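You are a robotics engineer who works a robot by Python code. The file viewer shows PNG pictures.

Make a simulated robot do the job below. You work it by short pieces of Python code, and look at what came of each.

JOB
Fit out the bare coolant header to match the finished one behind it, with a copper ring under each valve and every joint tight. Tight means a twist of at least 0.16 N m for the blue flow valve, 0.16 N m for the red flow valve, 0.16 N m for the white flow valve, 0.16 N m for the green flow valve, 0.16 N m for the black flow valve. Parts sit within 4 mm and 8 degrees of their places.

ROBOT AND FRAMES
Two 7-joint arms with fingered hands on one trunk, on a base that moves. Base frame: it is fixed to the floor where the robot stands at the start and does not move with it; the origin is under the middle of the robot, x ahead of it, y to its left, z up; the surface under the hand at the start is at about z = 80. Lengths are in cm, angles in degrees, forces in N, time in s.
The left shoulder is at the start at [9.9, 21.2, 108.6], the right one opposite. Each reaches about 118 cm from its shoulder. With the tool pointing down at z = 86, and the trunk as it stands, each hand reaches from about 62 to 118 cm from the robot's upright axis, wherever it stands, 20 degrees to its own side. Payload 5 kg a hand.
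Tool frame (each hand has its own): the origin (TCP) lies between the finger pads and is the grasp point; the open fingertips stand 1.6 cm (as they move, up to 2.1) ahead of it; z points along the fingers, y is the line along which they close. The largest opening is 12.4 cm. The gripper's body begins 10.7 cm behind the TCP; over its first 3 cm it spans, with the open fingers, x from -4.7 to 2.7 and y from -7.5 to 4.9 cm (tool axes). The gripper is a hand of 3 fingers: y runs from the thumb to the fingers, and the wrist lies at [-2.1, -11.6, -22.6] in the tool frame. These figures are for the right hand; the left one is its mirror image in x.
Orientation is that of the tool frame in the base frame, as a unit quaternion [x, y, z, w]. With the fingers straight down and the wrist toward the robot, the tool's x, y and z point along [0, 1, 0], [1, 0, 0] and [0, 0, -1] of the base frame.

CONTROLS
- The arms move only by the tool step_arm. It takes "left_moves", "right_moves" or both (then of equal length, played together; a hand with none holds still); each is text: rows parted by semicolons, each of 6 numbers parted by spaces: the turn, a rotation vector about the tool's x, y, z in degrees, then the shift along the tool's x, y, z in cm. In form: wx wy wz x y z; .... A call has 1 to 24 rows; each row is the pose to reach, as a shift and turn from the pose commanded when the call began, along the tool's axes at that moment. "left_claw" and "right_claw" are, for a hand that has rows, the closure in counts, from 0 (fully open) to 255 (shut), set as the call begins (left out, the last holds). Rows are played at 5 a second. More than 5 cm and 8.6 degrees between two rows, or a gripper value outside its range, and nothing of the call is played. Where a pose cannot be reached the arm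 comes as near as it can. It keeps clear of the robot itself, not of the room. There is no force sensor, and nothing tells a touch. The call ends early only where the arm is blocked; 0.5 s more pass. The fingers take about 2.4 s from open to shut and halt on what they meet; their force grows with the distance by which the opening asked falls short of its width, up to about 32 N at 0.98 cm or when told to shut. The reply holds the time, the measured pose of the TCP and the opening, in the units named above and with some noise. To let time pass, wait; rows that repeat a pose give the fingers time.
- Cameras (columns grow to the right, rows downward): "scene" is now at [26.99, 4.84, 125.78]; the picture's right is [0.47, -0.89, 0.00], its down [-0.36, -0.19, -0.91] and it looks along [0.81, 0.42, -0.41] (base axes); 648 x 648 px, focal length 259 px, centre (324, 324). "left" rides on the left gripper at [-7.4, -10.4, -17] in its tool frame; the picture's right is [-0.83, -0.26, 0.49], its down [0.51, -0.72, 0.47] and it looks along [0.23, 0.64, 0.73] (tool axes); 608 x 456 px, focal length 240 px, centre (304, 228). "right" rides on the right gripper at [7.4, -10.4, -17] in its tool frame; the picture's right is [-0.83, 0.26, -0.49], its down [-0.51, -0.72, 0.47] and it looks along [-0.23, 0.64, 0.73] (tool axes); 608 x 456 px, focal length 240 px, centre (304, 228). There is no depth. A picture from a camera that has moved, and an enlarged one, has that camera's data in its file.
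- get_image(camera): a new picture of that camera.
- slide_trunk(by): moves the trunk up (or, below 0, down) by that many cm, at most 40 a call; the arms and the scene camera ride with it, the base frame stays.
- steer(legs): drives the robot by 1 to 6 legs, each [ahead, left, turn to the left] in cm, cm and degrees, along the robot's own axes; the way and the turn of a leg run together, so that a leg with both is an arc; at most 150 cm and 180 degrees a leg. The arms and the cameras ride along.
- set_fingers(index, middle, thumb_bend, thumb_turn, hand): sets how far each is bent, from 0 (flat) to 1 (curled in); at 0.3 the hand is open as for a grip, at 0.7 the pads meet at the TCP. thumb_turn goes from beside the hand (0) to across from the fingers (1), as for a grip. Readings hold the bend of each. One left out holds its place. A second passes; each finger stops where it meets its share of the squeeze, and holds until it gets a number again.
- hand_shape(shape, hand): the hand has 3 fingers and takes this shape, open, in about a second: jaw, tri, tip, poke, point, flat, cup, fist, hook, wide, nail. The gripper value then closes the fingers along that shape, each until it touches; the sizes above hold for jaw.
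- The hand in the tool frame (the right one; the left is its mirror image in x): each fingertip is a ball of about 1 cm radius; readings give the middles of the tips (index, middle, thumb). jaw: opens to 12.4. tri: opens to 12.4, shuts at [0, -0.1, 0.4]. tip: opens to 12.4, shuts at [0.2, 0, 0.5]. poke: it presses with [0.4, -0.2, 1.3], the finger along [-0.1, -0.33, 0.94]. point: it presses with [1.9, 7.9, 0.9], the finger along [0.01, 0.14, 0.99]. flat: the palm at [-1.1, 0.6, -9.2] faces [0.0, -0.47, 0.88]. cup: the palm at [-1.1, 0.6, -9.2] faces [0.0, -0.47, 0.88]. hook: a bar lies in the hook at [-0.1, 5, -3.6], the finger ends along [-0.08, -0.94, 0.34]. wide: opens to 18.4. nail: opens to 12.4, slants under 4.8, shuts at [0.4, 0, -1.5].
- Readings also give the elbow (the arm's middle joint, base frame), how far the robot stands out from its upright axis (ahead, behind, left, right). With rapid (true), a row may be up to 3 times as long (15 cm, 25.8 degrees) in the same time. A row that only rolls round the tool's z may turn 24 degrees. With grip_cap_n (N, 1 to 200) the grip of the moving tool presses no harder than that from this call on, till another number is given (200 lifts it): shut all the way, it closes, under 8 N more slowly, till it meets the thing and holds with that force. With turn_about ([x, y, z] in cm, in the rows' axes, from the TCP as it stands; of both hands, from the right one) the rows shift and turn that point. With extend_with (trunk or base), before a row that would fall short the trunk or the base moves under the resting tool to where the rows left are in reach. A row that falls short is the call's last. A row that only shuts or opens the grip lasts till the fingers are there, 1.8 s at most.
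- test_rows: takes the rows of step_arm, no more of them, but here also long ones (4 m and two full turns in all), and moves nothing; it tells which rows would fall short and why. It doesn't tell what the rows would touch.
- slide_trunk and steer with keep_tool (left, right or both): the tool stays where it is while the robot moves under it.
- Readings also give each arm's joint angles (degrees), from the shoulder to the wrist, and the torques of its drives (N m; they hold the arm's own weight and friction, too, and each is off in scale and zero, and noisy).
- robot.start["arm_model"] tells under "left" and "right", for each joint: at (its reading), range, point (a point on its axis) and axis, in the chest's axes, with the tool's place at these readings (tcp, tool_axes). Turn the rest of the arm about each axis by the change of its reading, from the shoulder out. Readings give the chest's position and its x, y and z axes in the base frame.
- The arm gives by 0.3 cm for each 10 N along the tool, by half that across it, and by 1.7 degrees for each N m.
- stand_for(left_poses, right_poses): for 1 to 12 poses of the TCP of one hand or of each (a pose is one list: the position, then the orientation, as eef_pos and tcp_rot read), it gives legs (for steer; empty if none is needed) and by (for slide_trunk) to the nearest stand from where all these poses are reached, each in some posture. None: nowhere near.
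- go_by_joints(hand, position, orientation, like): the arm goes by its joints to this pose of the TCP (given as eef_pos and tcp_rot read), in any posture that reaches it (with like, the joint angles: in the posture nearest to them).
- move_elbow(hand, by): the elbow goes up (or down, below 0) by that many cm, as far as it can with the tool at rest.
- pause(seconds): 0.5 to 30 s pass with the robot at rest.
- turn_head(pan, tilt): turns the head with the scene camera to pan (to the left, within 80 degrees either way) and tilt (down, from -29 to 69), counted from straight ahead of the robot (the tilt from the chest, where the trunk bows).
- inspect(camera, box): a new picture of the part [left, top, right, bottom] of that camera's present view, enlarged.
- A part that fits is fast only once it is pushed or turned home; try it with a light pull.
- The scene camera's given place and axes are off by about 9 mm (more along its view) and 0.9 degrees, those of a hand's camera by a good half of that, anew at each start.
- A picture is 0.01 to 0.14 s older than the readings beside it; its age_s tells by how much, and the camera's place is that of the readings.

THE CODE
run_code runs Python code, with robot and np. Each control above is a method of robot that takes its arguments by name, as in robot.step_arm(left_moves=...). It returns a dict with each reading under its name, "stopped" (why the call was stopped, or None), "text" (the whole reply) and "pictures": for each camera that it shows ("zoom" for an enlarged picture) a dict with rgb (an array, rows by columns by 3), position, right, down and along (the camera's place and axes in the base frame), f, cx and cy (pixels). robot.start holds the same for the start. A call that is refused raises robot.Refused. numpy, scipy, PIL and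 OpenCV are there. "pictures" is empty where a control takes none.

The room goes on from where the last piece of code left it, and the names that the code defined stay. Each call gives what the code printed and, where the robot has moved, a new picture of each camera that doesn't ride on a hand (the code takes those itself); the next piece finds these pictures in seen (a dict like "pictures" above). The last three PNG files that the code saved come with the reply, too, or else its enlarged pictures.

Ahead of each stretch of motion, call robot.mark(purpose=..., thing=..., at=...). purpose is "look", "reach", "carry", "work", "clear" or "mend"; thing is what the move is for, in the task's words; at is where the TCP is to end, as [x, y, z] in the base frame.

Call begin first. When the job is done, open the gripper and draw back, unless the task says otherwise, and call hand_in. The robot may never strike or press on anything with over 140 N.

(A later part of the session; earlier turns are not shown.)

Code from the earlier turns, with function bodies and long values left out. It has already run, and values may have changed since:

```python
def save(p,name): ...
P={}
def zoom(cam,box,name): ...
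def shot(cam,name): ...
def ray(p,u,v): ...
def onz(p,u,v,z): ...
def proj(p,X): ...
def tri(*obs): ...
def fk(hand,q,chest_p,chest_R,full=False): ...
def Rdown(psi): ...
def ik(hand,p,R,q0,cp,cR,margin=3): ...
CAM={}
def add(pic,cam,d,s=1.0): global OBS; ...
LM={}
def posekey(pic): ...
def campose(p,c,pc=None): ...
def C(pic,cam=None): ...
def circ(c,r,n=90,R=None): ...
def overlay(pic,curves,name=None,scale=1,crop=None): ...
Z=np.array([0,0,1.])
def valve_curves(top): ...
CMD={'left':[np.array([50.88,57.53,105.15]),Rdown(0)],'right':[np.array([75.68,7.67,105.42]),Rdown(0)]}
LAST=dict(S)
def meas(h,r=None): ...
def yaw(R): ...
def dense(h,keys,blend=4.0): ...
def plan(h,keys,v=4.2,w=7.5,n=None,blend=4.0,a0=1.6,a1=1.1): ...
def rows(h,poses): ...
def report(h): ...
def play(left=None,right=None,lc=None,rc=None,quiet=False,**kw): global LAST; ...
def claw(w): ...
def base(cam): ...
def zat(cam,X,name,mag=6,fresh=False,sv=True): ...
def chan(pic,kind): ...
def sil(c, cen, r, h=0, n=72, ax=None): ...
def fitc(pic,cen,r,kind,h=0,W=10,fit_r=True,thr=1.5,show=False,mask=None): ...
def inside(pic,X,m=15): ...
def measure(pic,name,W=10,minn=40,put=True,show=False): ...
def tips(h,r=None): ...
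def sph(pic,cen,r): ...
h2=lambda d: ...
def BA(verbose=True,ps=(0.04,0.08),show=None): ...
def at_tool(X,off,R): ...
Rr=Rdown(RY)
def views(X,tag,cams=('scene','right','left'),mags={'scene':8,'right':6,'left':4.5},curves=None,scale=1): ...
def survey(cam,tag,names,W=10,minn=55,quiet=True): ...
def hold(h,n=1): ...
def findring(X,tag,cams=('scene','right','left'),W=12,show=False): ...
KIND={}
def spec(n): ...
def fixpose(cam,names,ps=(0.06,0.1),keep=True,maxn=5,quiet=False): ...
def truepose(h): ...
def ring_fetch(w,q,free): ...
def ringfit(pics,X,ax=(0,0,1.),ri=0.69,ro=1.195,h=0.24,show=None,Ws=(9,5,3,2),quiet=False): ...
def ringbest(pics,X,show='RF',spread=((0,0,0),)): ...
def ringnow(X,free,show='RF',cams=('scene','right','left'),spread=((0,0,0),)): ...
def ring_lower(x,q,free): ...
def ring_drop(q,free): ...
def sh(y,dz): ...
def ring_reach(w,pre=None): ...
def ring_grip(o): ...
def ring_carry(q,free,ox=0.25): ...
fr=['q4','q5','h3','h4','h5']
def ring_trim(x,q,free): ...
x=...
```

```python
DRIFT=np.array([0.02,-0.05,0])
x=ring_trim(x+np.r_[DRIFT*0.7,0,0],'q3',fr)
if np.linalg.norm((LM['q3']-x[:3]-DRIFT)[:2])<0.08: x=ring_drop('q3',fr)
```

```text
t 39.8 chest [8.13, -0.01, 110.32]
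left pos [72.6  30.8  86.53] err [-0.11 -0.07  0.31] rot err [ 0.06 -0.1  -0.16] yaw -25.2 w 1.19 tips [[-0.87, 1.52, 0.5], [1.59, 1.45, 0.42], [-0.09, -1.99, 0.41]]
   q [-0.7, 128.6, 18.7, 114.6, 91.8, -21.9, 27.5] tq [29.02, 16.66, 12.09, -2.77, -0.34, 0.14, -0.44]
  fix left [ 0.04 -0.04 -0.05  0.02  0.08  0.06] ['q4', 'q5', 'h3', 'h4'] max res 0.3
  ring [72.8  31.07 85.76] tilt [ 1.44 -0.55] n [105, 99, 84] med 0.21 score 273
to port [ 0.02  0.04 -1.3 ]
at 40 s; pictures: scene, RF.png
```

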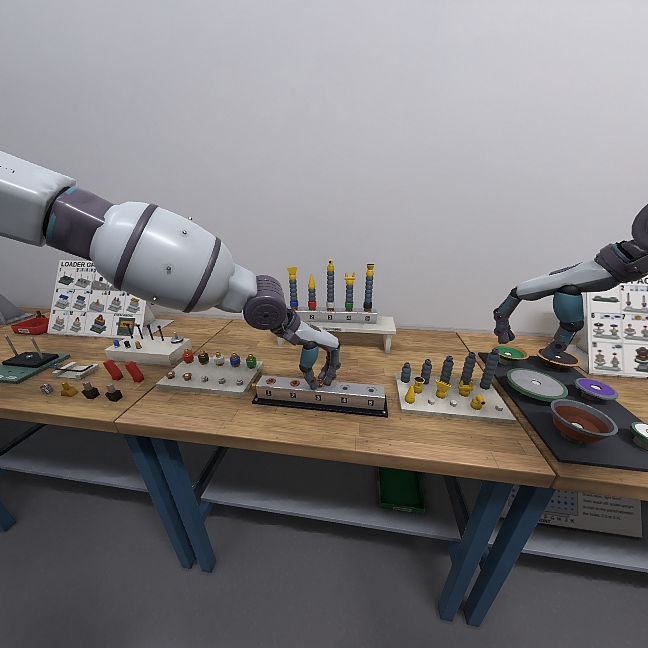

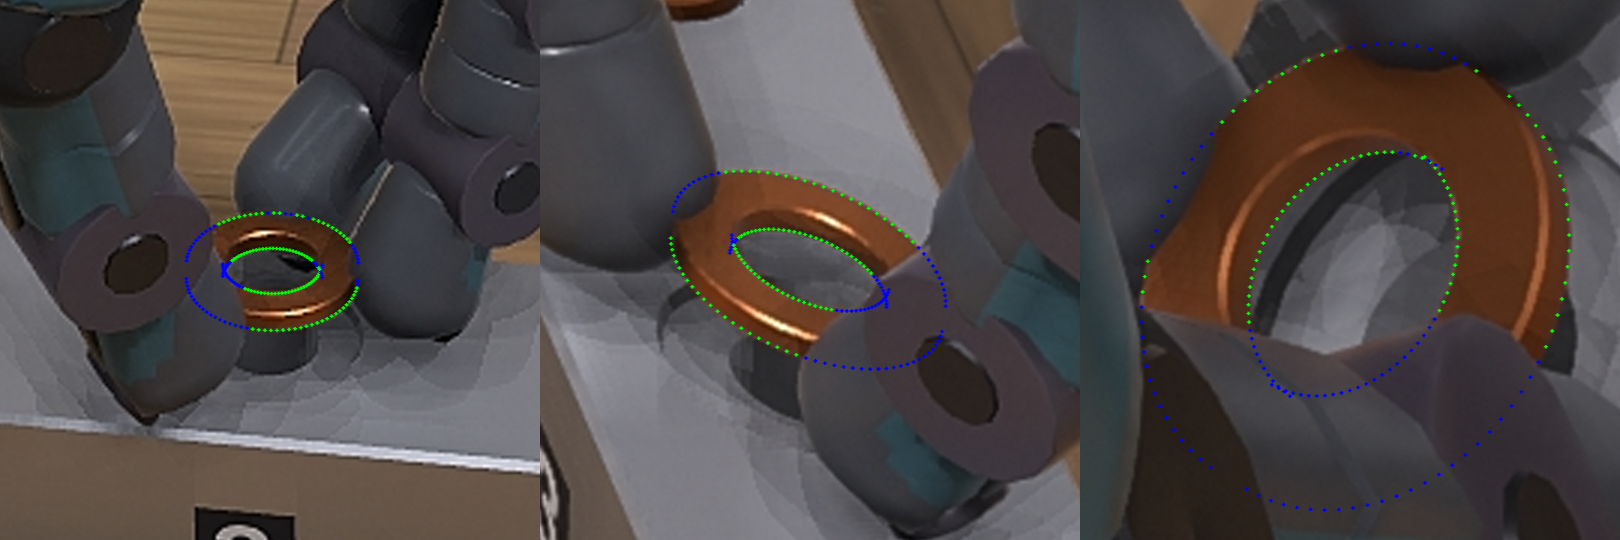

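```python
c=CMD['left'][0].copy(); c[2]=86.52; c[1]-=0.02
play([(c,Rr)])
x=ringnow(x[:3],fr); print('to port',LM['q3']-x[:3])
if np.linalg.norm((LM['q3']-x[:3]-DRIFT*0.6)[:2])<0.08: x=ring_drop('q3',fr)
```

```text
t 40.3 chest [8.16, 0.03, 110.31]
left pos [72.63 30.94 86.54] err [-0.08  0.09  0.02] rot err [ 0.    0.   -0.16] yaw -25.2 w 1.19 tips [[-0.87, 1.52, 0.5], [1.59, 1.45, 0.42], [-0.09, -1.99, 0.41]]
   q [-0.5, 128.4, 18.7, 114.7, 92.1, -22.2, 27.1] tq [33.46, 19.27, 15.62, -3.83, -0.61, 0.6, -0.47]
  fix left [ 0.12 -0.1   0.01 -0.01  0.02  0.06] ['q4', 'q5', 'h3', 'h4'] max res 0.3
  ring [72.72 31.18 85.8 ] tilt [ 1.67 -0.6 ] n [100, 100, 84] med 0.25 score 267
to port [ 0.09 -0.07 -1.34]
at 40 s; pictures: scene, RF.png
```

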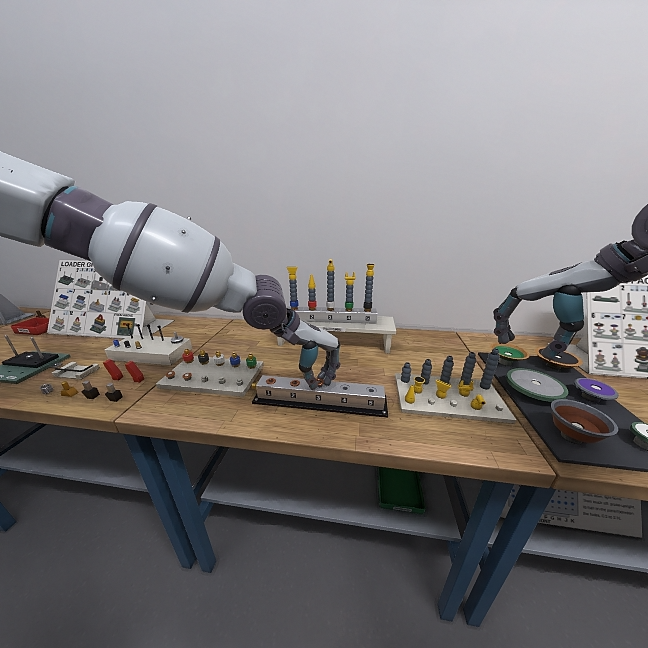

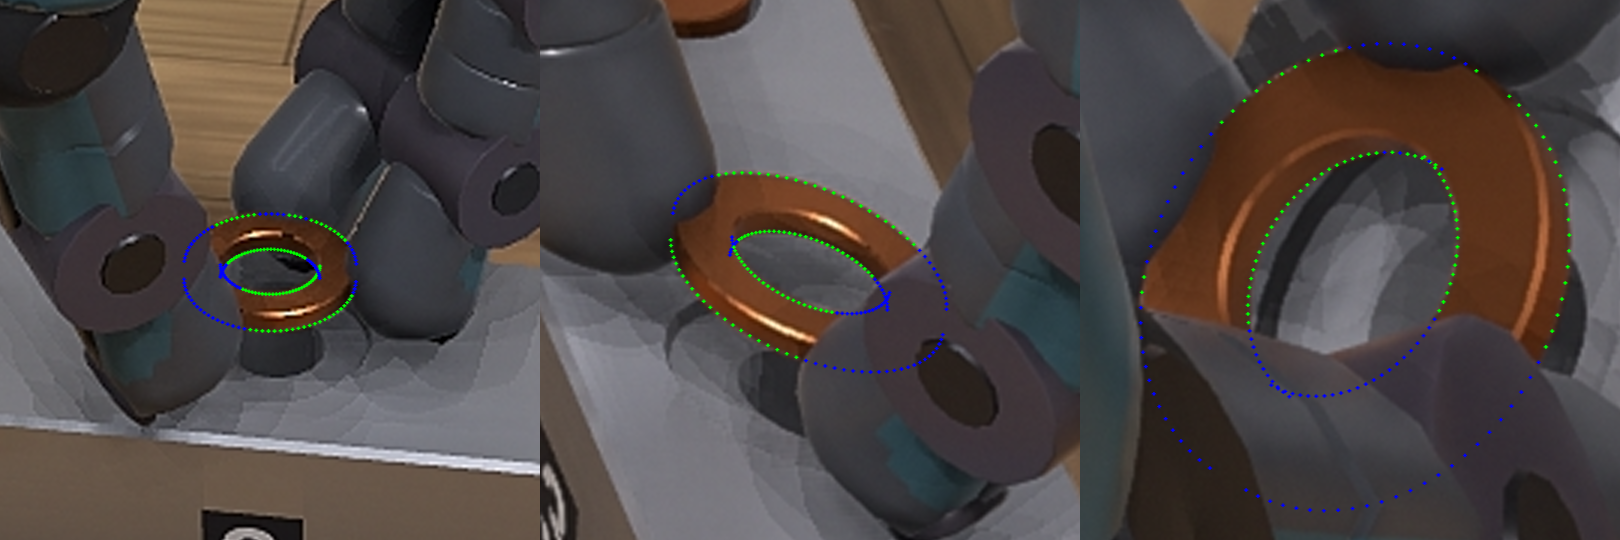

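```python
play([(CMD['left'][0]+[0.06,-0.03,0],Rr)])
x=ringnow(x[:3],fr); print('to port',LM['q3']-x[:3])
if np.linalg.norm((LM['q3']-x[:3]-DRIFT*0.6)[:2])<0.1: x=ring_drop('q3',fr)
```

```text
t 40.8 chest [8.15, 0.01, 110.32]
left pos [72.79 30.89 86.47] err [ 0.02  0.07 -0.05] rot err [ 0.    0.   -0.16] yaw -25.2 w 1.22 tips [[-0.9, 1.46, 0.53], [1.59, 1.45, 0.42], [-0.09, -1.99, 0.41]]
   q [-0.7, 128.6, 18.9, 114.5, 92.3, -22.2, 27.0] tq [32.72, 18.9, 14.4, -3.48, -0.53, 0.55, -0.35]
  fix left [ 0.01 -0.01 -0.05  0.03  0.07  0.07] ['q4', 'q5', 'h3', 'h4'] max res 0.2
  ring [72.87 31.14 85.83] tilt [ 1.59 -0.57] n [107, 98, 85] med 0.27 score 269
to port [-0.05 -0.03 -1.37]
t 42.3 chest [8.15, 0.01, 110.32]
left pos [72.78 30.89 86.47] err [ 0.01  0.07 -0.05] rot err [ 0.    0.   -0.16] yaw -25.2 w 3.16 tips [[-0.85, 2.61, 0.45], [1.53, 2.61, 0.49], [-0.06, -2.72, 0.48]]
   q [-0.7, 128.6, 18.8, 114.5, 92.3, -22.2, 27.0] tq [32.6, 17.32, 14.25, -3.13, -0.69, 0.62, -0.38]
  fix left [ 0.02 -0.02 -0.06  0.04  0.08  0.07] ['q4', 'q5', 'h3', 'h4'] max res 0.2
  ring [72.86 31.19 84.58] tilt [0.54 1.05] n [145, 145, 141] med 0.23 score 409
to port [-0.04 -0.08 -0.12]
at 42 s; pictures: scene, RF.png
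```

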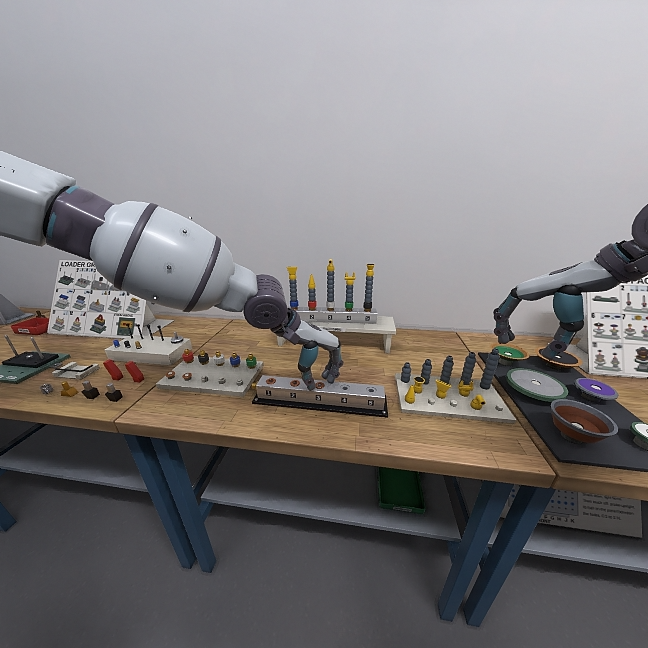

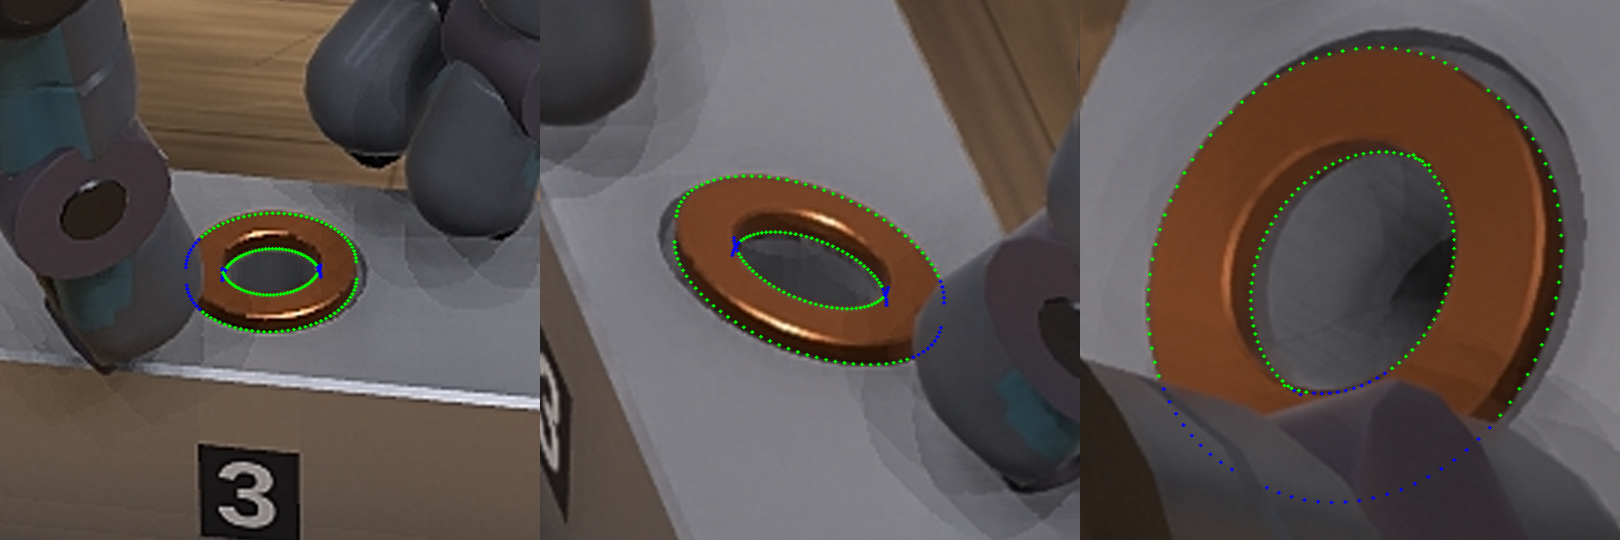

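```python
def ring_lower(x,q,free):
    d=LM[q]-x[:3]; d[2]=86.52-CMD['left'][0][2]; c=CMD['left'][0].copy()
    play([(c+d*f,Rr) for f in (0.6,1.0)])
    x=ringnow(x[:3]+d,free); print('to port',LM[q]-x[:3]); return x
def ring_trim(x,q,free):
    d=(LM[q]-x[:3])*0.7; d[2]=0
    play([(CMD['left'][0]+d,Rr)])
    x=ringnow(x[:3]+d,free); print('to port',LM[q]-x[:3]); return x
o=ring_reach('w2')
assert abs(o[0]-0.23)<0.25 and abs(o[1])<0.3 and abs(o[2]-0.64)<0.2
w=ring_grip(o); assert 1.05<w<1.95
fr=['q5','h3','h4','h5']
x=ring_carry('q4',fr,0.22)
```

```text
t 46.3 chest [8.16, 0.02, 110.29]
left pos [61.57 67.52 83.27] err [-0.02 -0.04  0.06] rot err [ 0.    0.   -0.42] yaw -25.4 w 3.2 tips [[-0.85, 2.61, 0.45], [1.53, 2.61, 0.49], [-0.06, -2.72, 0.48]]
   q [26.1, 69.2, 28.3, 93.9, 88.6, -76.1, -30.8] tq [17.04, 41.01, 18.05, 7.31, 0.07, 0.45, -0.35]
  fix left [ 0.04 -0.02 -0.04 -0.02  0.01 -0.09] ['w2', 'w2', 'red'] max res 0.2
ring in tool [ 0.29 -0.02  0.66]
t 47.9 chest [8.15, -0.0, 110.29]
left pos [61.58 67.5  83.24] err [-0.04 -0.12  0.07] rot err [-0.16  0.04 -0.16] yaw -25.2 w 1.48 tips [[-0.93, 1.57, 0.45], [1.45, 1.62, 0.49], [0.07, -2.04, 0.31]]
   q [26.1, 69.2, 28.3, 94.0, 88.6, -76.0, -30.8] tq [16.63, 40.37, 17.14, 7.6, 0.11, 0.35, -0.46]
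t 52.4 chest [8.1, 0.12, 110.14]
left pos [74.83 24.83 87.04] err [-0.01 -0.06  0.14] rot err [ 0.1   0.06 -0.16] yaw -25.2 w 1.36 tips [[-0.93, 1.57, 0.45], [1.53, 1.59, 0.45], [-0.01, -2.02, 0.36]]
   q [80.9, 48.9, -29.4, 113.7, 59.5, -85.3, 16.2] tq [34.49, 14.74, 15.95, 7.28, -0.66, 0.74, -0.45]
  fix left [ 0.15 -0.1  -0.06  0.02  0.08  0.12] ['q5', 'h3', 'h4', 'h5'] max res 0.7
  ring [74.92 25.07 86.28] tilt [ 0.17 -0.27] n [90, 113, 88] med 0.3 score 270
to port [ 0.03  0.01 -1.81]
at 52 s; pictures: scene, RF.png
```

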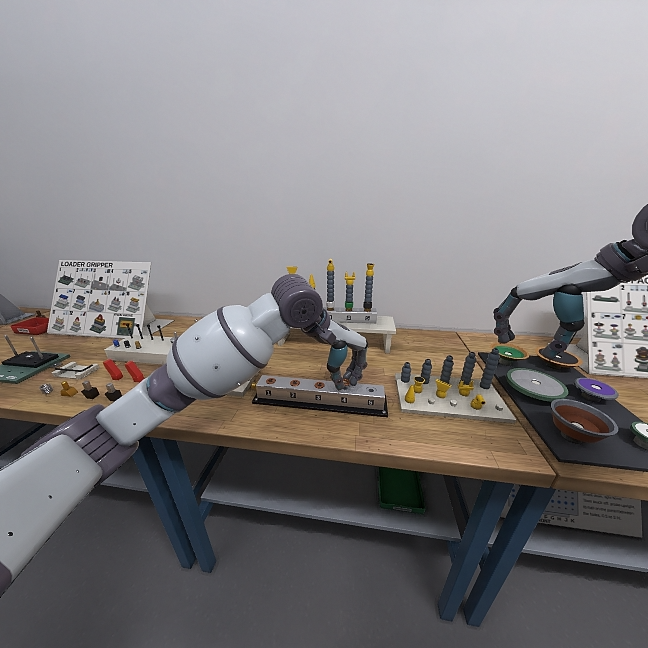

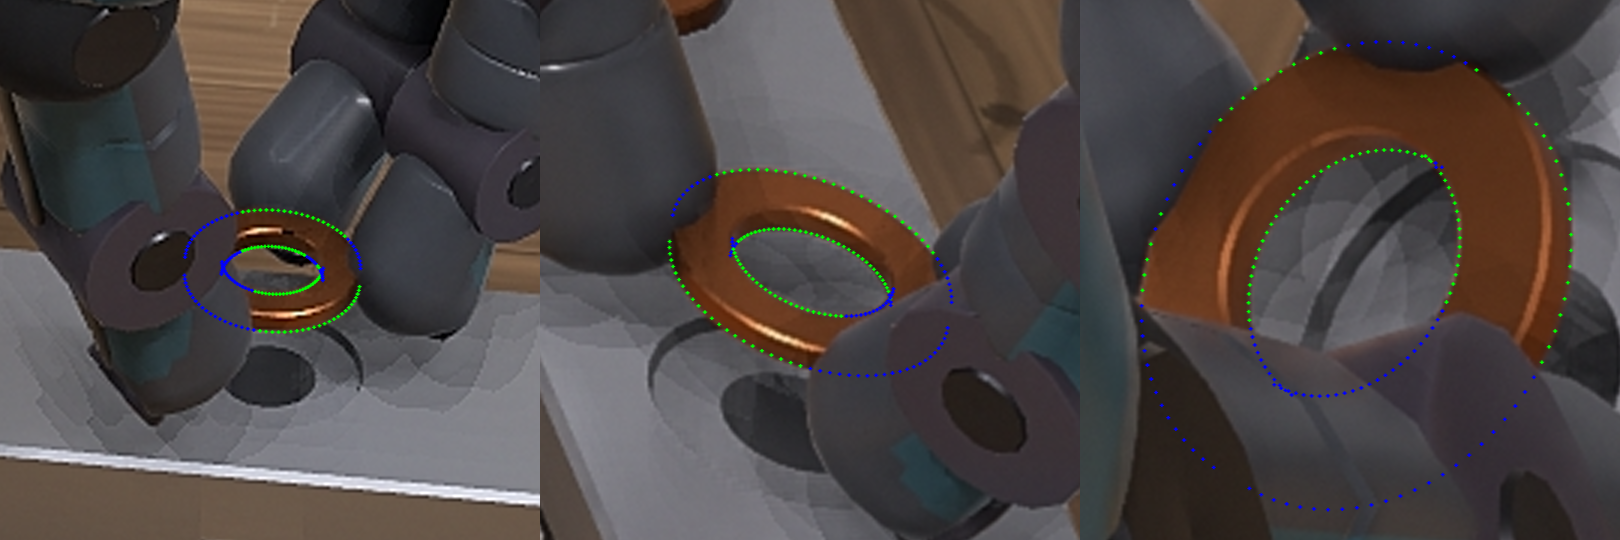

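```python
print('elbow',LAST['left_elbow'])
for uv in ((117,420),(340,455),(555,478)): print(onz(C('_scene'),*uv,80.1))
x=ring_lower(x,'q4',fr)
if np.linalg.norm((LM['q4']-x[:3])[:2])>0.07: x=ring_trim(x,'q4',fr)
if np.linalg.norm((LM['q4']-x[:3])[:2])<0.075: x=ring_drop('q4',fr)
```

```text
elbow [35.27, 55.98, 88.12]
[44.33 70.05 80.1 ]
[60.25 19.57 80.1 ]
[ 74.21 -17.24  80.1 ]
t 53.1 chest [8.08, 0.13, 110.14]
left pos [74.78 24.93 86.64] err [-0.09  0.03  0.12] rot err [-0.06  0.1  -0.16] yaw -25.2 w 1.36 tips [[-0.93, 1.57, 0.45], [1.53, 1.59, 0.45], [-0.01, -2.02, 0.36]]
   q [80.6, 49.0, -29.5, 113.6, 59.3, -85.0, 16.1] tq [36.45, 14.32, 15.99, 7.4, -0.69, 0.82, -0.54]
  fix left [ 0.16 -0.12 -0.02 -0.    0.02  0.06] ['q5', 'h3', 'h4', 'h5'] max res 0.6
  ring [74.9  25.12 85.9 ] tilt [ 0.28 -0.31] n [87, 112, 88] med 0.22 score 272
to port [ 0.06 -0.04 -1.44]
t 53.6 chest [8.08, 0.13, 110.14]
left pos [74.93 24.93 86.57] err [0.02 0.06 0.05] rot err [-0.16  0.04 -0.16] yaw -25.2 w 1.36 tips [[-0.93, 1.57, 0.45], [1.53, 1.59, 0.45], [-0.01, -2.02, 0.36]]
   q [80.6, 49.0, -29.5, 113.5, 59.3, -85.0, 16.0] tq [37.1, 13.94, 16.19, 7.27, -0.54, 0.92, -0.36]
  fix left [ 0.08 -0.16 -0.03 -0.03  0.04  0.08] ['q5', 'h3', 'h4', 'h5'] max res 0.7
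  ring [75.   25.19 85.9 ] tilt [ 0.3  -0.37] n [94, 115, 90] med 0.22 score 284
to port [-0.04 -0.11 -1.44]
at 54 s; pictures: scene, RF.png
```

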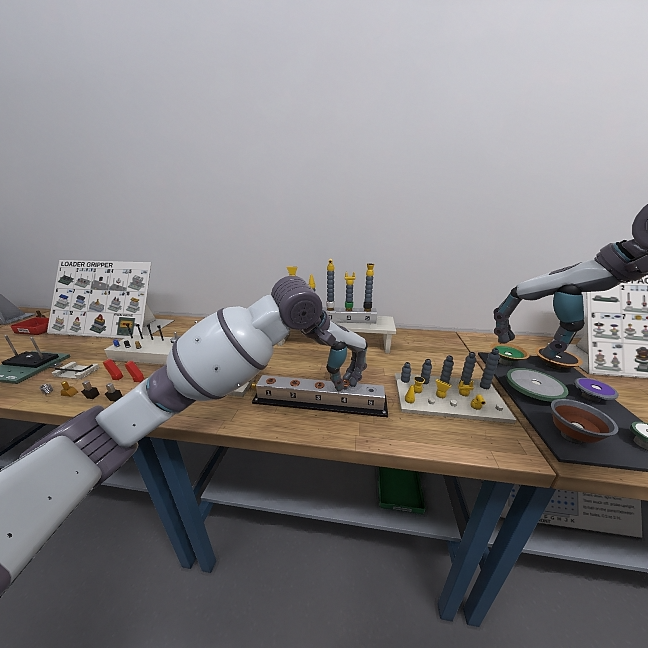

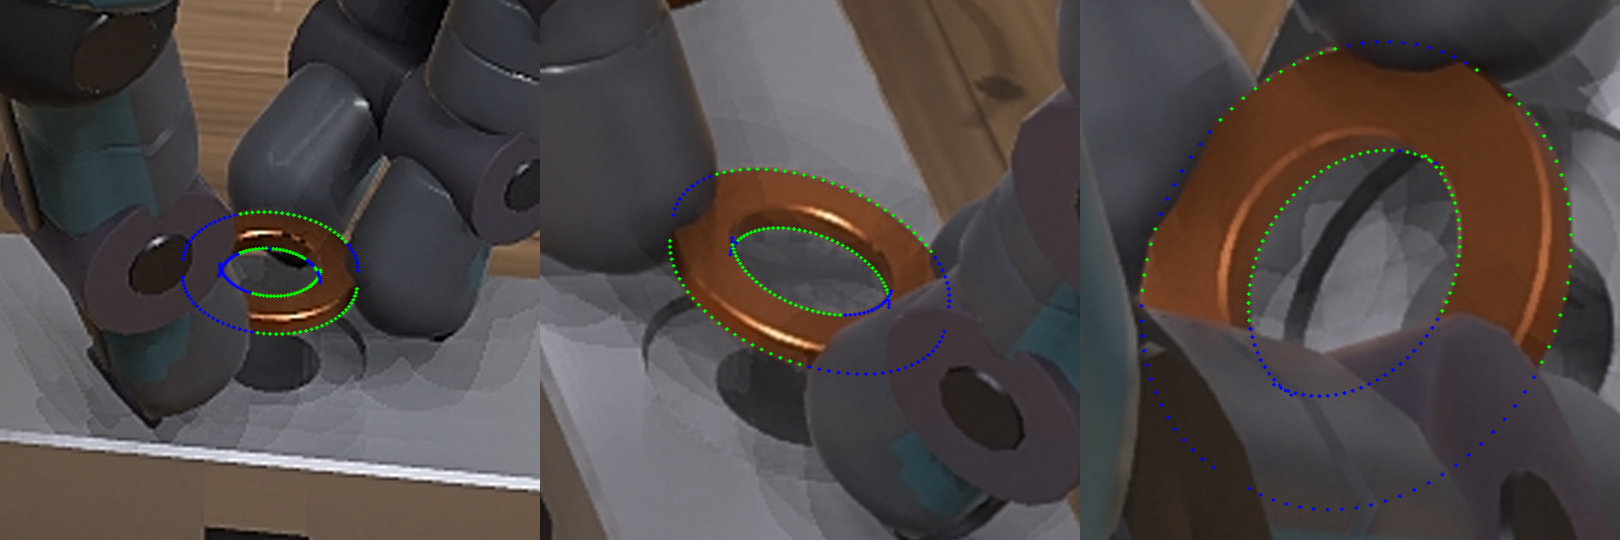

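```python
x=ring_trim(x,'q4',fr)
if np.linalg.norm((LM['q4']-x[:3])[:2])<0.085: x=ring_drop('q4',fr)
```

```text
t 54.0 chest [8.08, 0.13, 110.14]
left pos [74.88 24.82 86.56] err [-0.    0.03  0.04] rot err [-0.16  0.04 -0.16] yaw -25.2 w 1.36 tips [[-0.93, 1.57, 0.45], [1.53, 1.59, 0.45], [-0.01, -2.02, 0.36]]
   q [80.6, 48.9, -29.5, 113.6, 59.2, -85.0, 16.1] tq [35.96, 13.17, 14.75, 7.4, -0.93, 0.72, -0.21]
  fix left [ 0.05 -0.12 -0.01 -0.05  0.01  0.1 ] ['q5', 'h3', 'h4', 'h5'] max res 0.6
  ring [74.96 25.04 85.89] tilt [ 0.12 -0.19] n [91, 115, 89] med 0.24 score 276
to port [-0.    0.03 -1.42]
t 59.2 chest [8.09, 0.13, 110.14]
left pos [74.88 24.83 86.57] err [-0.    0.04  0.05] rot err [-0.16  0.04 -0.16] yaw -25.2 w 2.79 tips [[-0.88, 2.64, 0.53], [1.57, 2.56, 0.48], [-0.05, -2.75, 0.45]]
   q [80.6, 48.9, -29.5, 113.6, 59.2, -85.0, 16.1] tq [35.66, 13.86, 16.38, 7.28, -0.6, 0.82, -0.38]
  fix left [ 0.05 -0.13 -0.02 -0.05  0.01  0.11] ['q5', 'h3', 'h4', 'h5'] max res 0.6
  ring [74.88 25.02 84.66] tilt [3.6  2.21] n [135, 158, 133] med 0.19 score 405
to port [ 0.08  0.06 -0.19]
at 59 s; pictures: scene, RF.png
```

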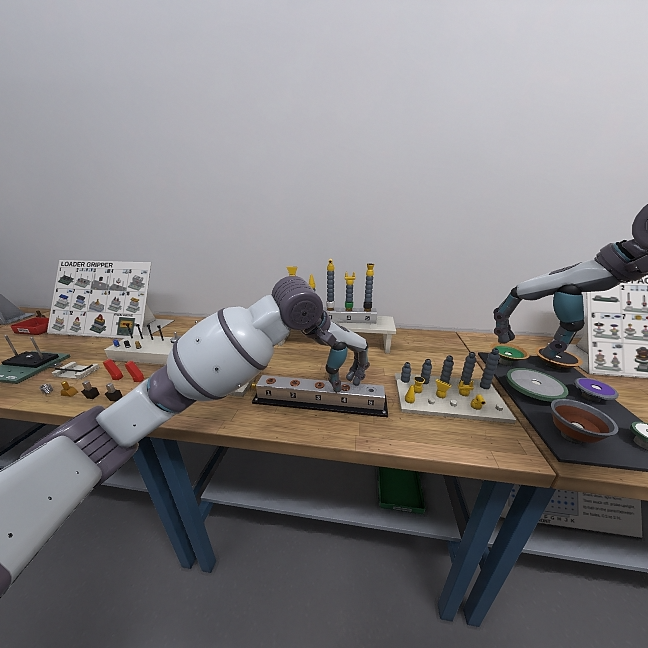

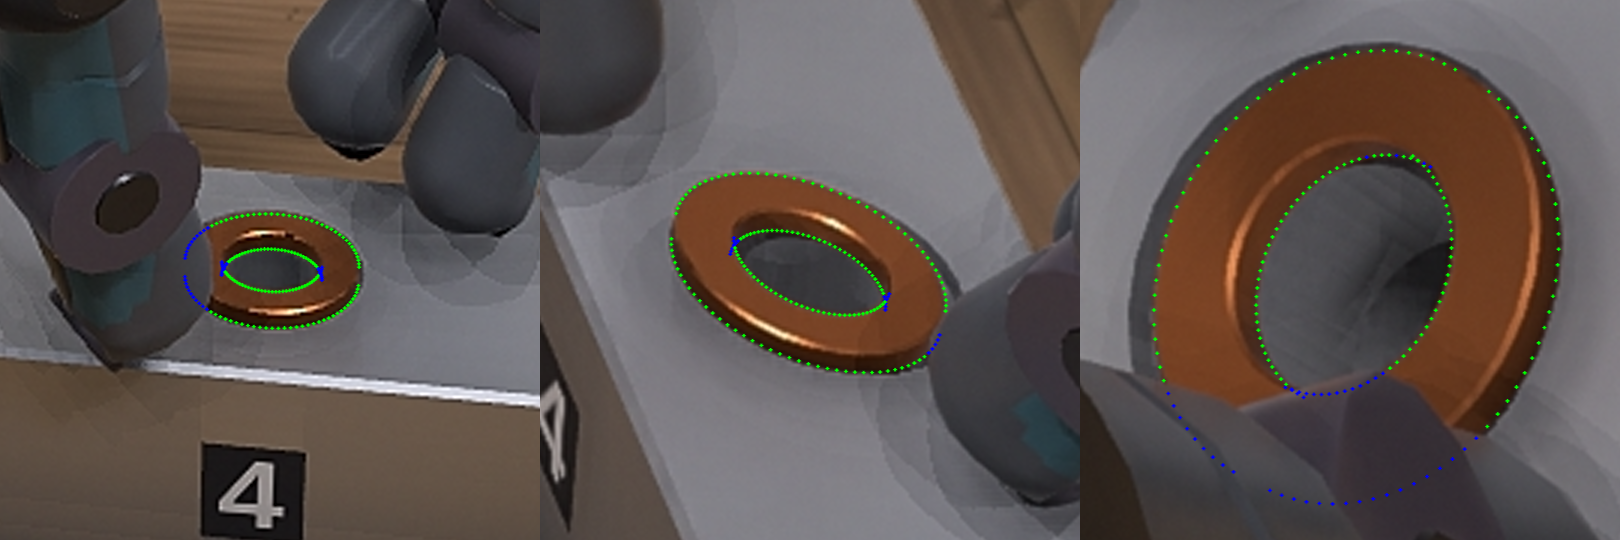

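```python
o=ring_reach('w1')
assert abs(o[0]-0.23)<0.25 and abs(o[1])<0.3 and abs(o[2]-0.64)<0.2
x4=ringnow(LM['q4']+Z*0.16,['q5','h3','h4','h5'],cams=('scene','right'),show='RF4'); print('ring 4',LM['q4']-x4[:3])
w=ring_grip(o); assert 1.05<w<1.95
print('elbow',LAST['left_elbow'])
```

```text
t 63.5 chest [8.04, 0.03, 110.15]
left pos [59.83 72.52 83.25] err [-0.02  0.06  0.04] rot err [-0.06  0.1  -0.16] yaw -25.2 w 2.83 tips [[-0.96, 2.48, 0.44], [1.57, 2.56, 0.48], [-0.05, -2.75, 0.45]]
   q [28.9, 66.5, 31.6, 88.5, 87.0, -81.8, -37.0] tq [16.92, 41.32, 16.54, 7.29, 0.15, 0.27, -0.31]
  fix left [ 0.06 -0.02  0.03 -0.02 -0.07 -0.02] ['w1', 'w1'] max res 0.0
ring in tool [ 0.18 -0.01  0.73]
  ring [74.88 25.02 84.66] tilt [3.49 2.35] n [159, 161] med 0.19 score 304
ring 4 [ 0.08  0.06 -0.19]
t 64.7 chest [8.01, 0.01, 110.15]
left pos [59.7  72.41 83.25] err [-0.12 -0.    0.16] rot err [-0.16  0.04 -0.16] yaw -25.2 w 1.07 tips [[-0.92, 1.57, 0.54], [1.62, 1.82, 0.46], [-0.02, -1.9, 0.43]]
   q [28.8, 66.3, 31.8, 88.7, 87.0, -81.9, -37.0] tq [15.77, 40.46, 15.45, 7.86, -0.07, 0.37, -0.45]
elbow [10.76, 65.73, 91.07]
at 65 s; pictures: scene, RF4.png
```

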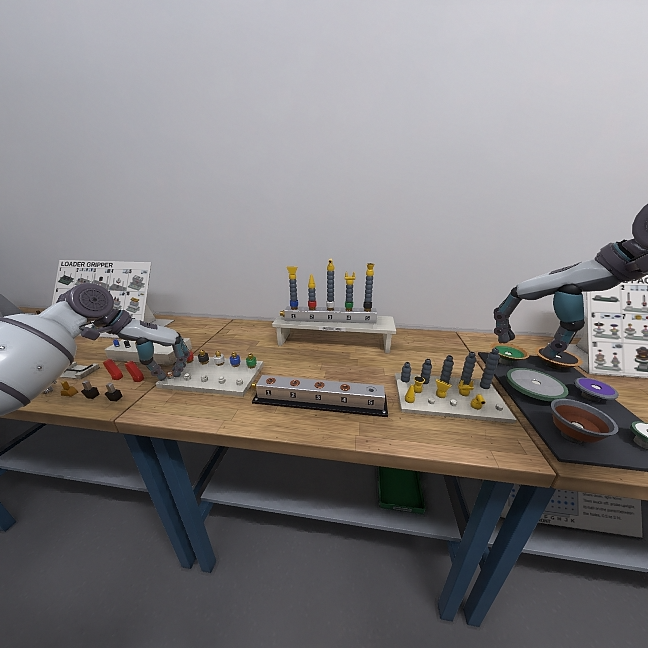

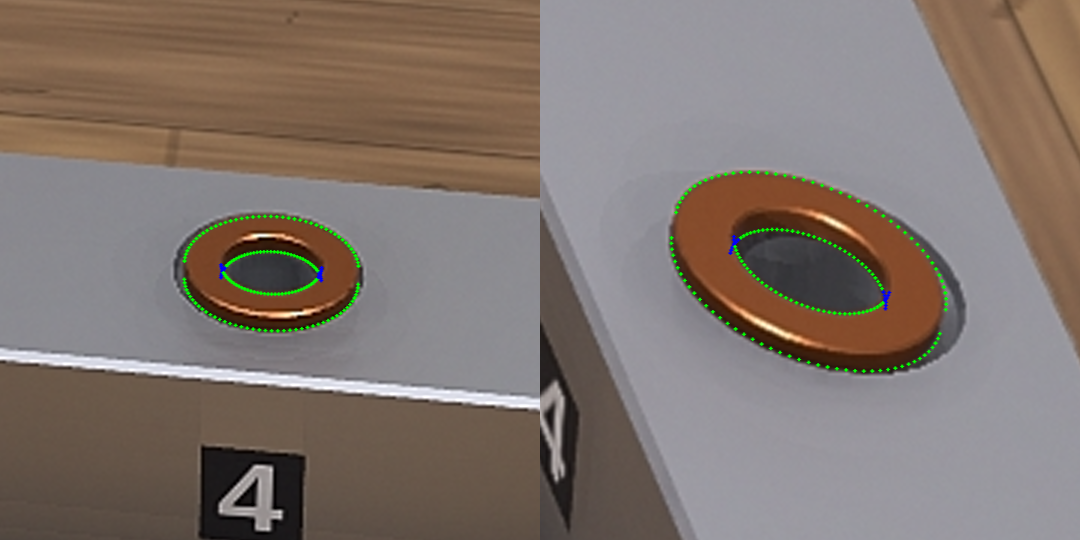

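```python
fr=['h3','h4','h5','q5']
KIND['g1']=(0.0,'bright',0)
x=ring_carry('q5',fr,0.22); print('elbow',LAST['left_elbow'])
```

```text
t 69.4 chest [8.04, 0.05, 110.15]
left pos [77.08 18.92 87.  ] err [0.1  0.06 0.1 ] rot err [ 0.1   0.06 -0.16] yaw -25.2 w 0.85 tips [[-0.96, 0.71, 0.4], [1.57, 1.56, 0.45], [0.03, -1.39, 0.33]]
   q [84.9, 41.9, -33.5, 111.5, 54.6, -87.9, 19.1] tq [38.43, 9.7, 16.08, 8.61, -0.82, 0.75, -0.32]
  fix left [ 0.1  -0.06 -0.04 -0.    0.02  0.02] ['h3', 'h4', 'h5'] max res 0.9
  ring [77.46 19.74 86.23] tilt [0.81 3.91] n [11, 49, 19] med 0.15 score 77
to port [-0.36 -0.69 -1.76]
elbow [39.41, 51.67, 86.86]
at 69 s; pictures: scene, RF.png
```

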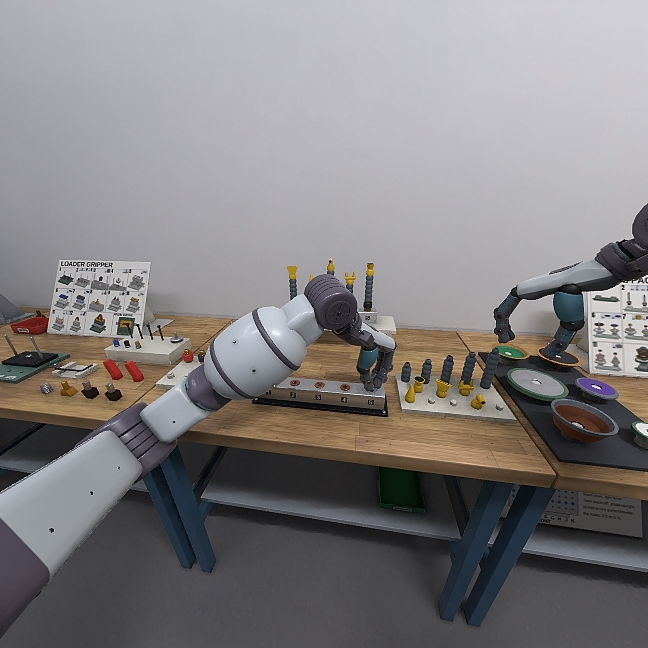

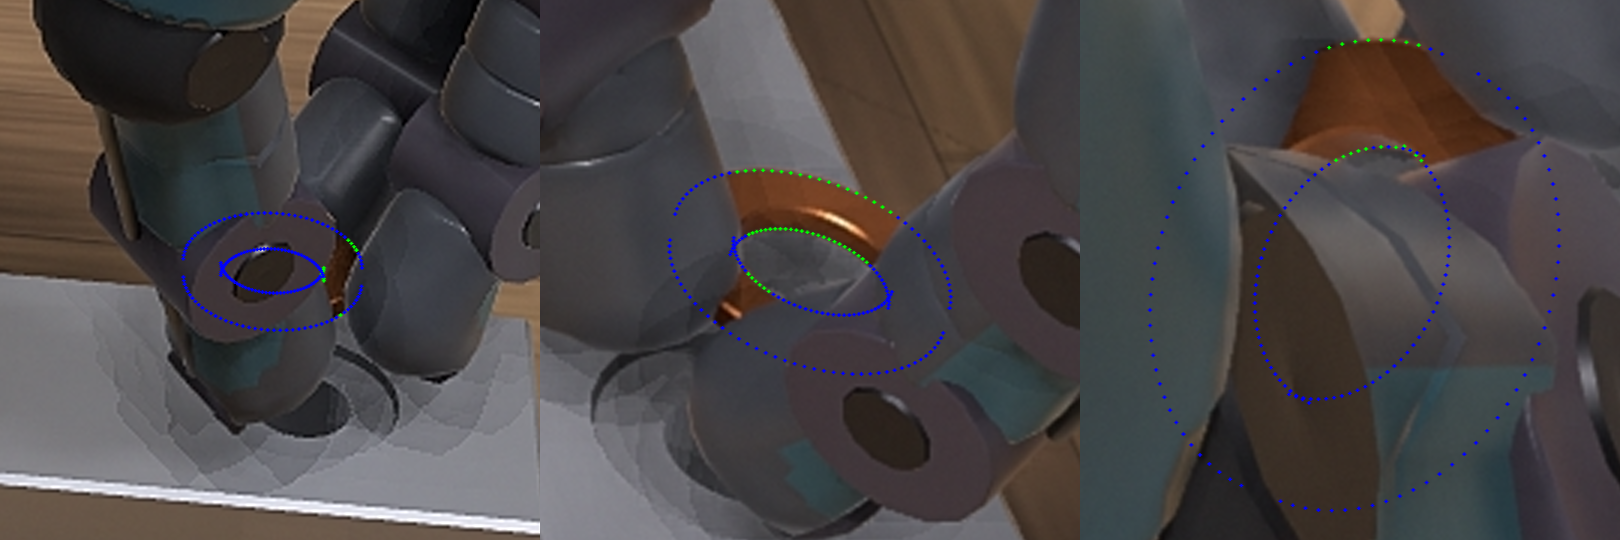

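```python
D2=np.array([0.02,-0.08,0,0,0])
x=ring_lower(x+D2,'q5',fr)
```

```text
t 70.1 chest [8.04, 0.04, 110.15]
left pos [76.57 18.23 86.7 ] err [-0.02 -0.01  0.18] rot err [ 0.    0.   -0.16] yaw -25.2 w 0.86 tips [[-0.96, 0.71, 0.4], [1.57, 1.56, 0.45], [0.03, -1.39, 0.33]]
   q [84.4, 41.7, -33.8, 112.2, 54.0, -88.0, 19.8] tq [39.19, 9.85, 14.86, 8.35, -0.87, 0.64, -0.19]
  fix left [ 0.03 -0.01 -0.03  0.01  0.04  0.03] ['h4', 'h5'] max res 0.6
  ring [77.03 19.16 85.86] tilt [-0.47  5.57] n [4, 49, 17] med 0.2 score 69
to port [ 0.07 -0.12 -1.39]
at 70 s; pictures: scene, RF.png
```

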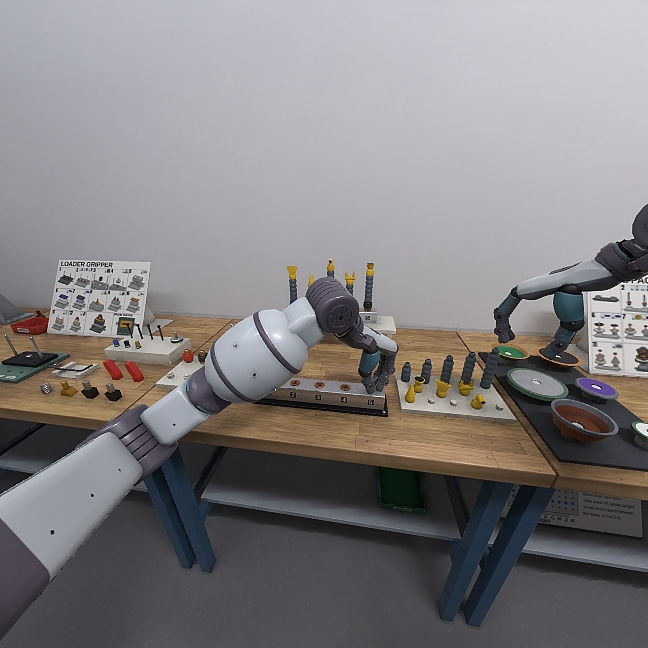

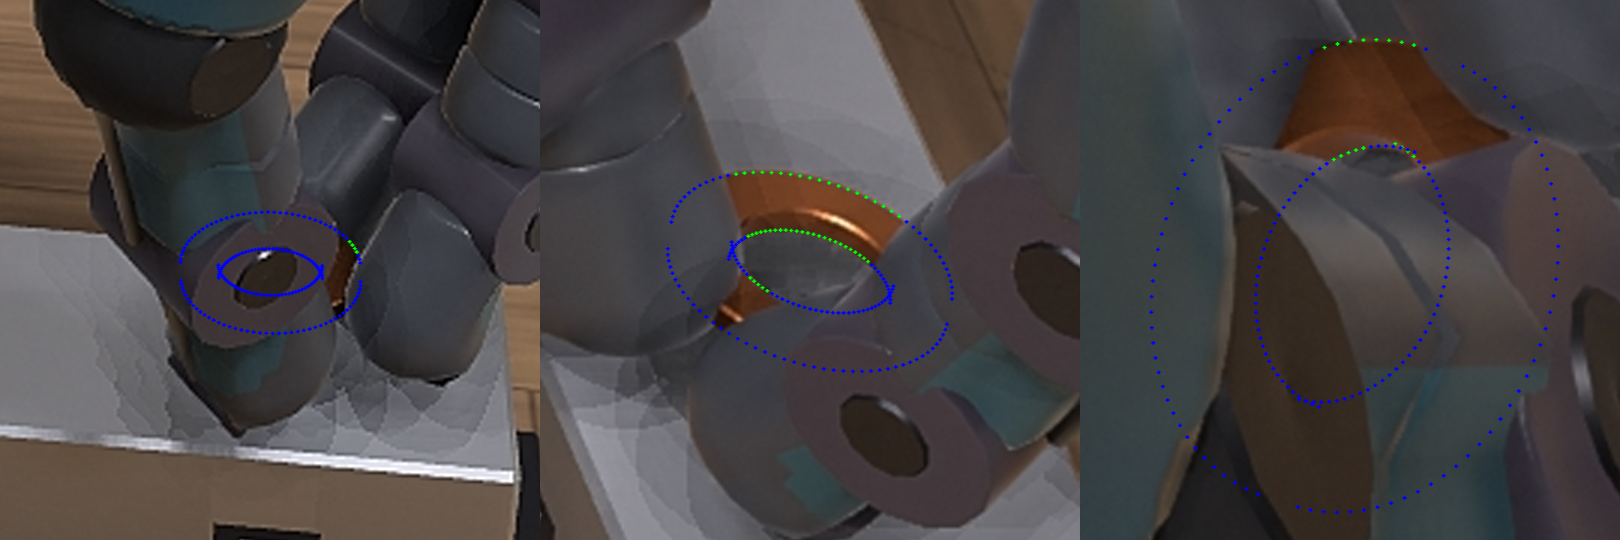

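```python
x=ring_drop('q5',['h3','h4','h5'])
```

```text
t 71.7 chest [8.04, 0.04, 110.15]
left pos [76.58 18.23 86.73] err [-0.01 -0.01  0.21] rot err [-0.16  0.04 -0.16] yaw -25.2 w 3.25 tips [[-0.93, 2.52, 0.55], [1.65, 2.6, 0.49], [-0.07, -2.65, 0.28]]
   q [84.5, 41.7, -33.7, 112.2, 54.0, -88.0, 19.8] tq [38.64, 9.04, 15.07, 7.84, -0.8, 0.79, -0.35]
  fix left [ 0.03 -0.01 -0.03  0.02  0.04  0.03] ['h4', 'h5'] max res 0.6
  ring [77.2  19.13 84.54] tilt [-0.09  0.79] n [86, 149, 110] med 0.57 score 269
to port [-0.1  -0.09 -0.07]
at 72 s; pictures: scene, RF.png
```

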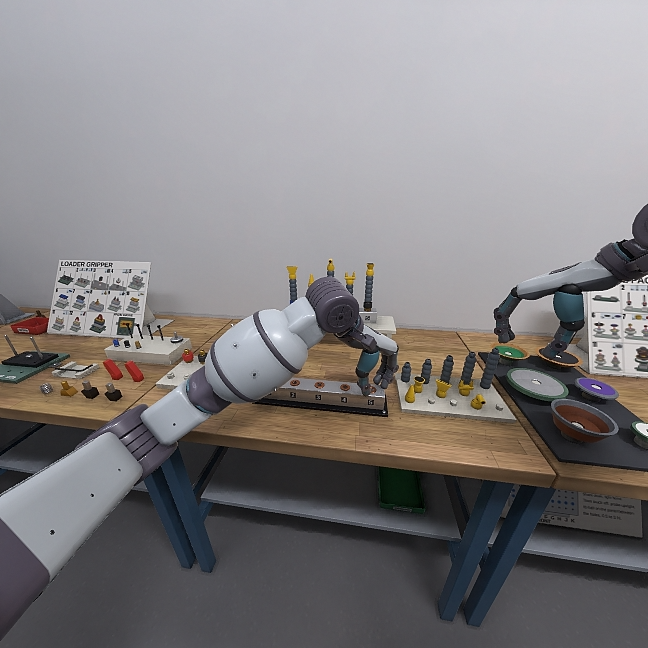

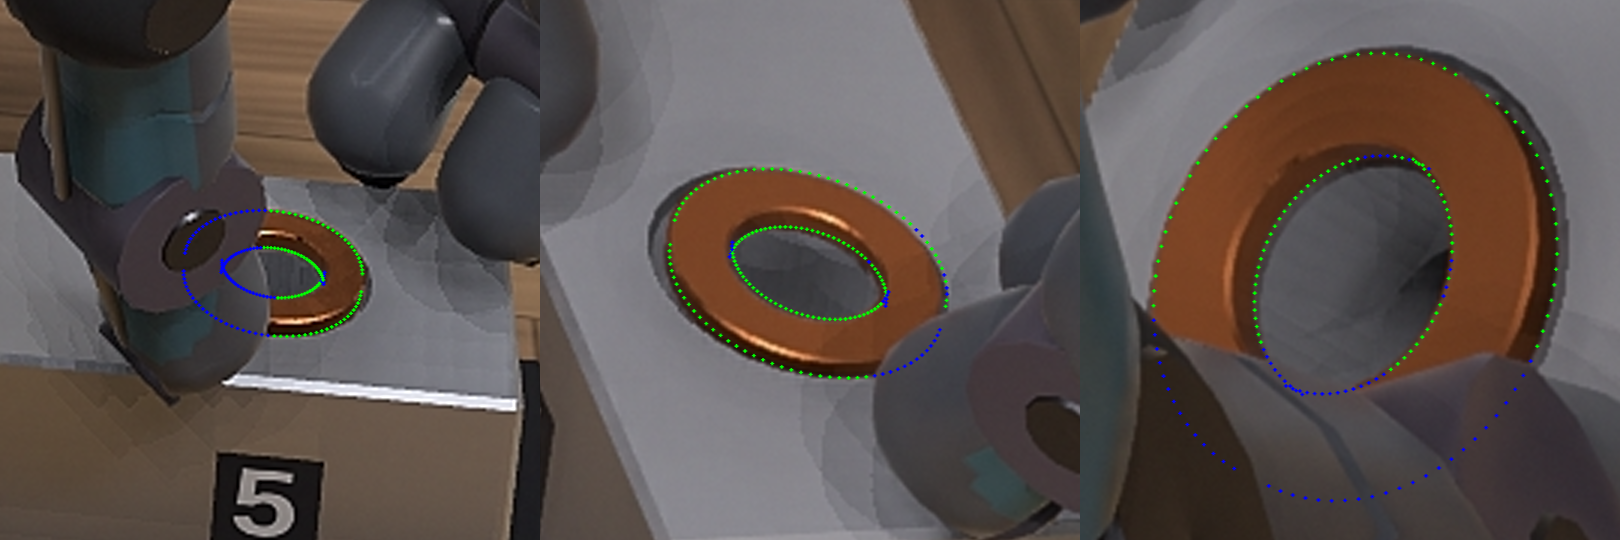

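```python
base('right'); base('scene')
fixpose('right',['h3','h4','h5'])
zoom('right',[255,0,405,150],'pr1'); CAM['pr1']='right'
for n in ('pa1','pa2'): CAM[n]='scene'
save(P['pl0'],'pl0.png')
```

```text
fix right [ 0.06 -0.03  0.03 -0.01 -0.12 -0.07] ['h3', 'h4', 'h5'] max res 0.2
at 72 s; pictures: pr1.png, pl0.png
```

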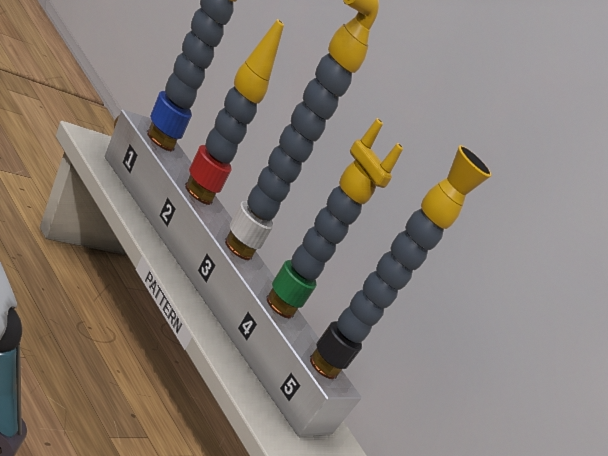

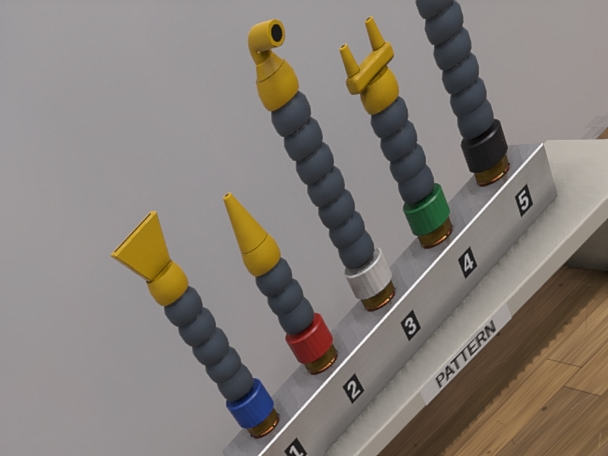

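```python
def T3(*a): 
    X,e=tri(*[(C(p),u,v) for p,u,v in a]); return X,e
PT={}
PT['cone']=T3(('pa1',358,186.5),('pl0',228.5,195.5),('pr1',279.5,21))
PT['twa']=T3(('pa2',283,167),('pl0',344,46),('pr1',379.5,120.5))
PT['twb']=T3(('pa2',350,167.5),('pl0',369.5,19),('pr1',400,145))
PT['funnel']=T3(('pa2',498,97.5),('pr1',475,161))
PT['fanL']=T3(('pa1',135,122),('pl0',113,256))
PT['fanR']=T3(('pa1',234,122),('pl0',155,211))
PT['elb']=T3(('pa1',524.5,76),('pl0',277,33))
PT['l2']=T3(('pa1',360,566),('pl0',353.5,388),('pr1',167.5,211.5))
PT['l3']=T3(('pa1',523,570),('pl0',410.5,325),('pr1',206.5,267))
PT['l4']=T3(('pa2',303,574),('pl0',467.5,262),('pr1',247.5,325))
PT['l5']=T3(('pa2',469.5,579),('pl0',524.5,200),('pr1',290,386))
for k,v in PT.items(): print(k,v)
U=LM['q5']-LM['q1']; U[2]=0; U/=np.linalg.norm(U); N=np.array([-U[1],U[0],0]); PSI=np.degrees(np.arctan2(N[1],N[0])); print('U',U,'N',N,PSI)
az=lambda d: np.degrees(np.arctan2(d[1],d[0]))
print('pattern dir',az(PT['l5'][0]-PT['l2'][0]),'twin',az(PT['twb'][0]-PT['twa'][0]),'fan',az(PT['fanR'][0]-PT['fanL'][0]),'header',az(U))
ax3=PT['cone'][0]+U*6.4; print('elbow mouth from axis',PT['elb'][0]-ax3,az(PT['elb'][0]-ax3))
print('pattern offset',(PT['cone'][0]-LM['q2'])@N,(PT['cone'][0]-LM['q2'])@U)
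```

```text
cone (array([ 99.59,  48.74, 105.27]), [0.06, 0.06, 0.03])
twa (array([104.24,  38.15, 106.15]), [0.02, 0.03, 0.02])
twb (array([105.2 ,  35.95, 106.15]), [0.06, 0.06, 0.05])
funnel (array([107.19,  31.09, 108.77]), [0.0, 0.0])
fanL (array([ 96.49,  56.4 , 107.57]), [0.0, 0.0])
fanR (array([ 97.93,  52.96, 107.59]), [0.03, 0.03])
elb (array([100.1 ,  42.01, 109.81]), [0.02, 0.02])
l2 (array([97.66, 47.93, 90.91]), [0.04, 0.01, 0.03])
l3 (array([100.19,  42.09,  90.91]), [0.04, 0.02, 0.04])
l4 (array([102.72,  36.2 ,  90.93]), [0.05, 0.03, 0.05])
l5 (array([105.22,  30.33,  90.91]), [0.04, 0.03, 0.06])
U [ 0.33 -0.94  0.  ] N [0.94 0.33 0.  ] 19.54254699744238
pattern dir -66.76655463219706 twin -66.39958902670705 fan -67.31255451358328 header -70.45745300255763
elbow mouth from axis [-1.63 -0.7   4.55] -156.8299364867315
pattern offset 31.129437022042055 -1.2549892123352577
at 72 s; pictures: none, as the robot has not moved
```

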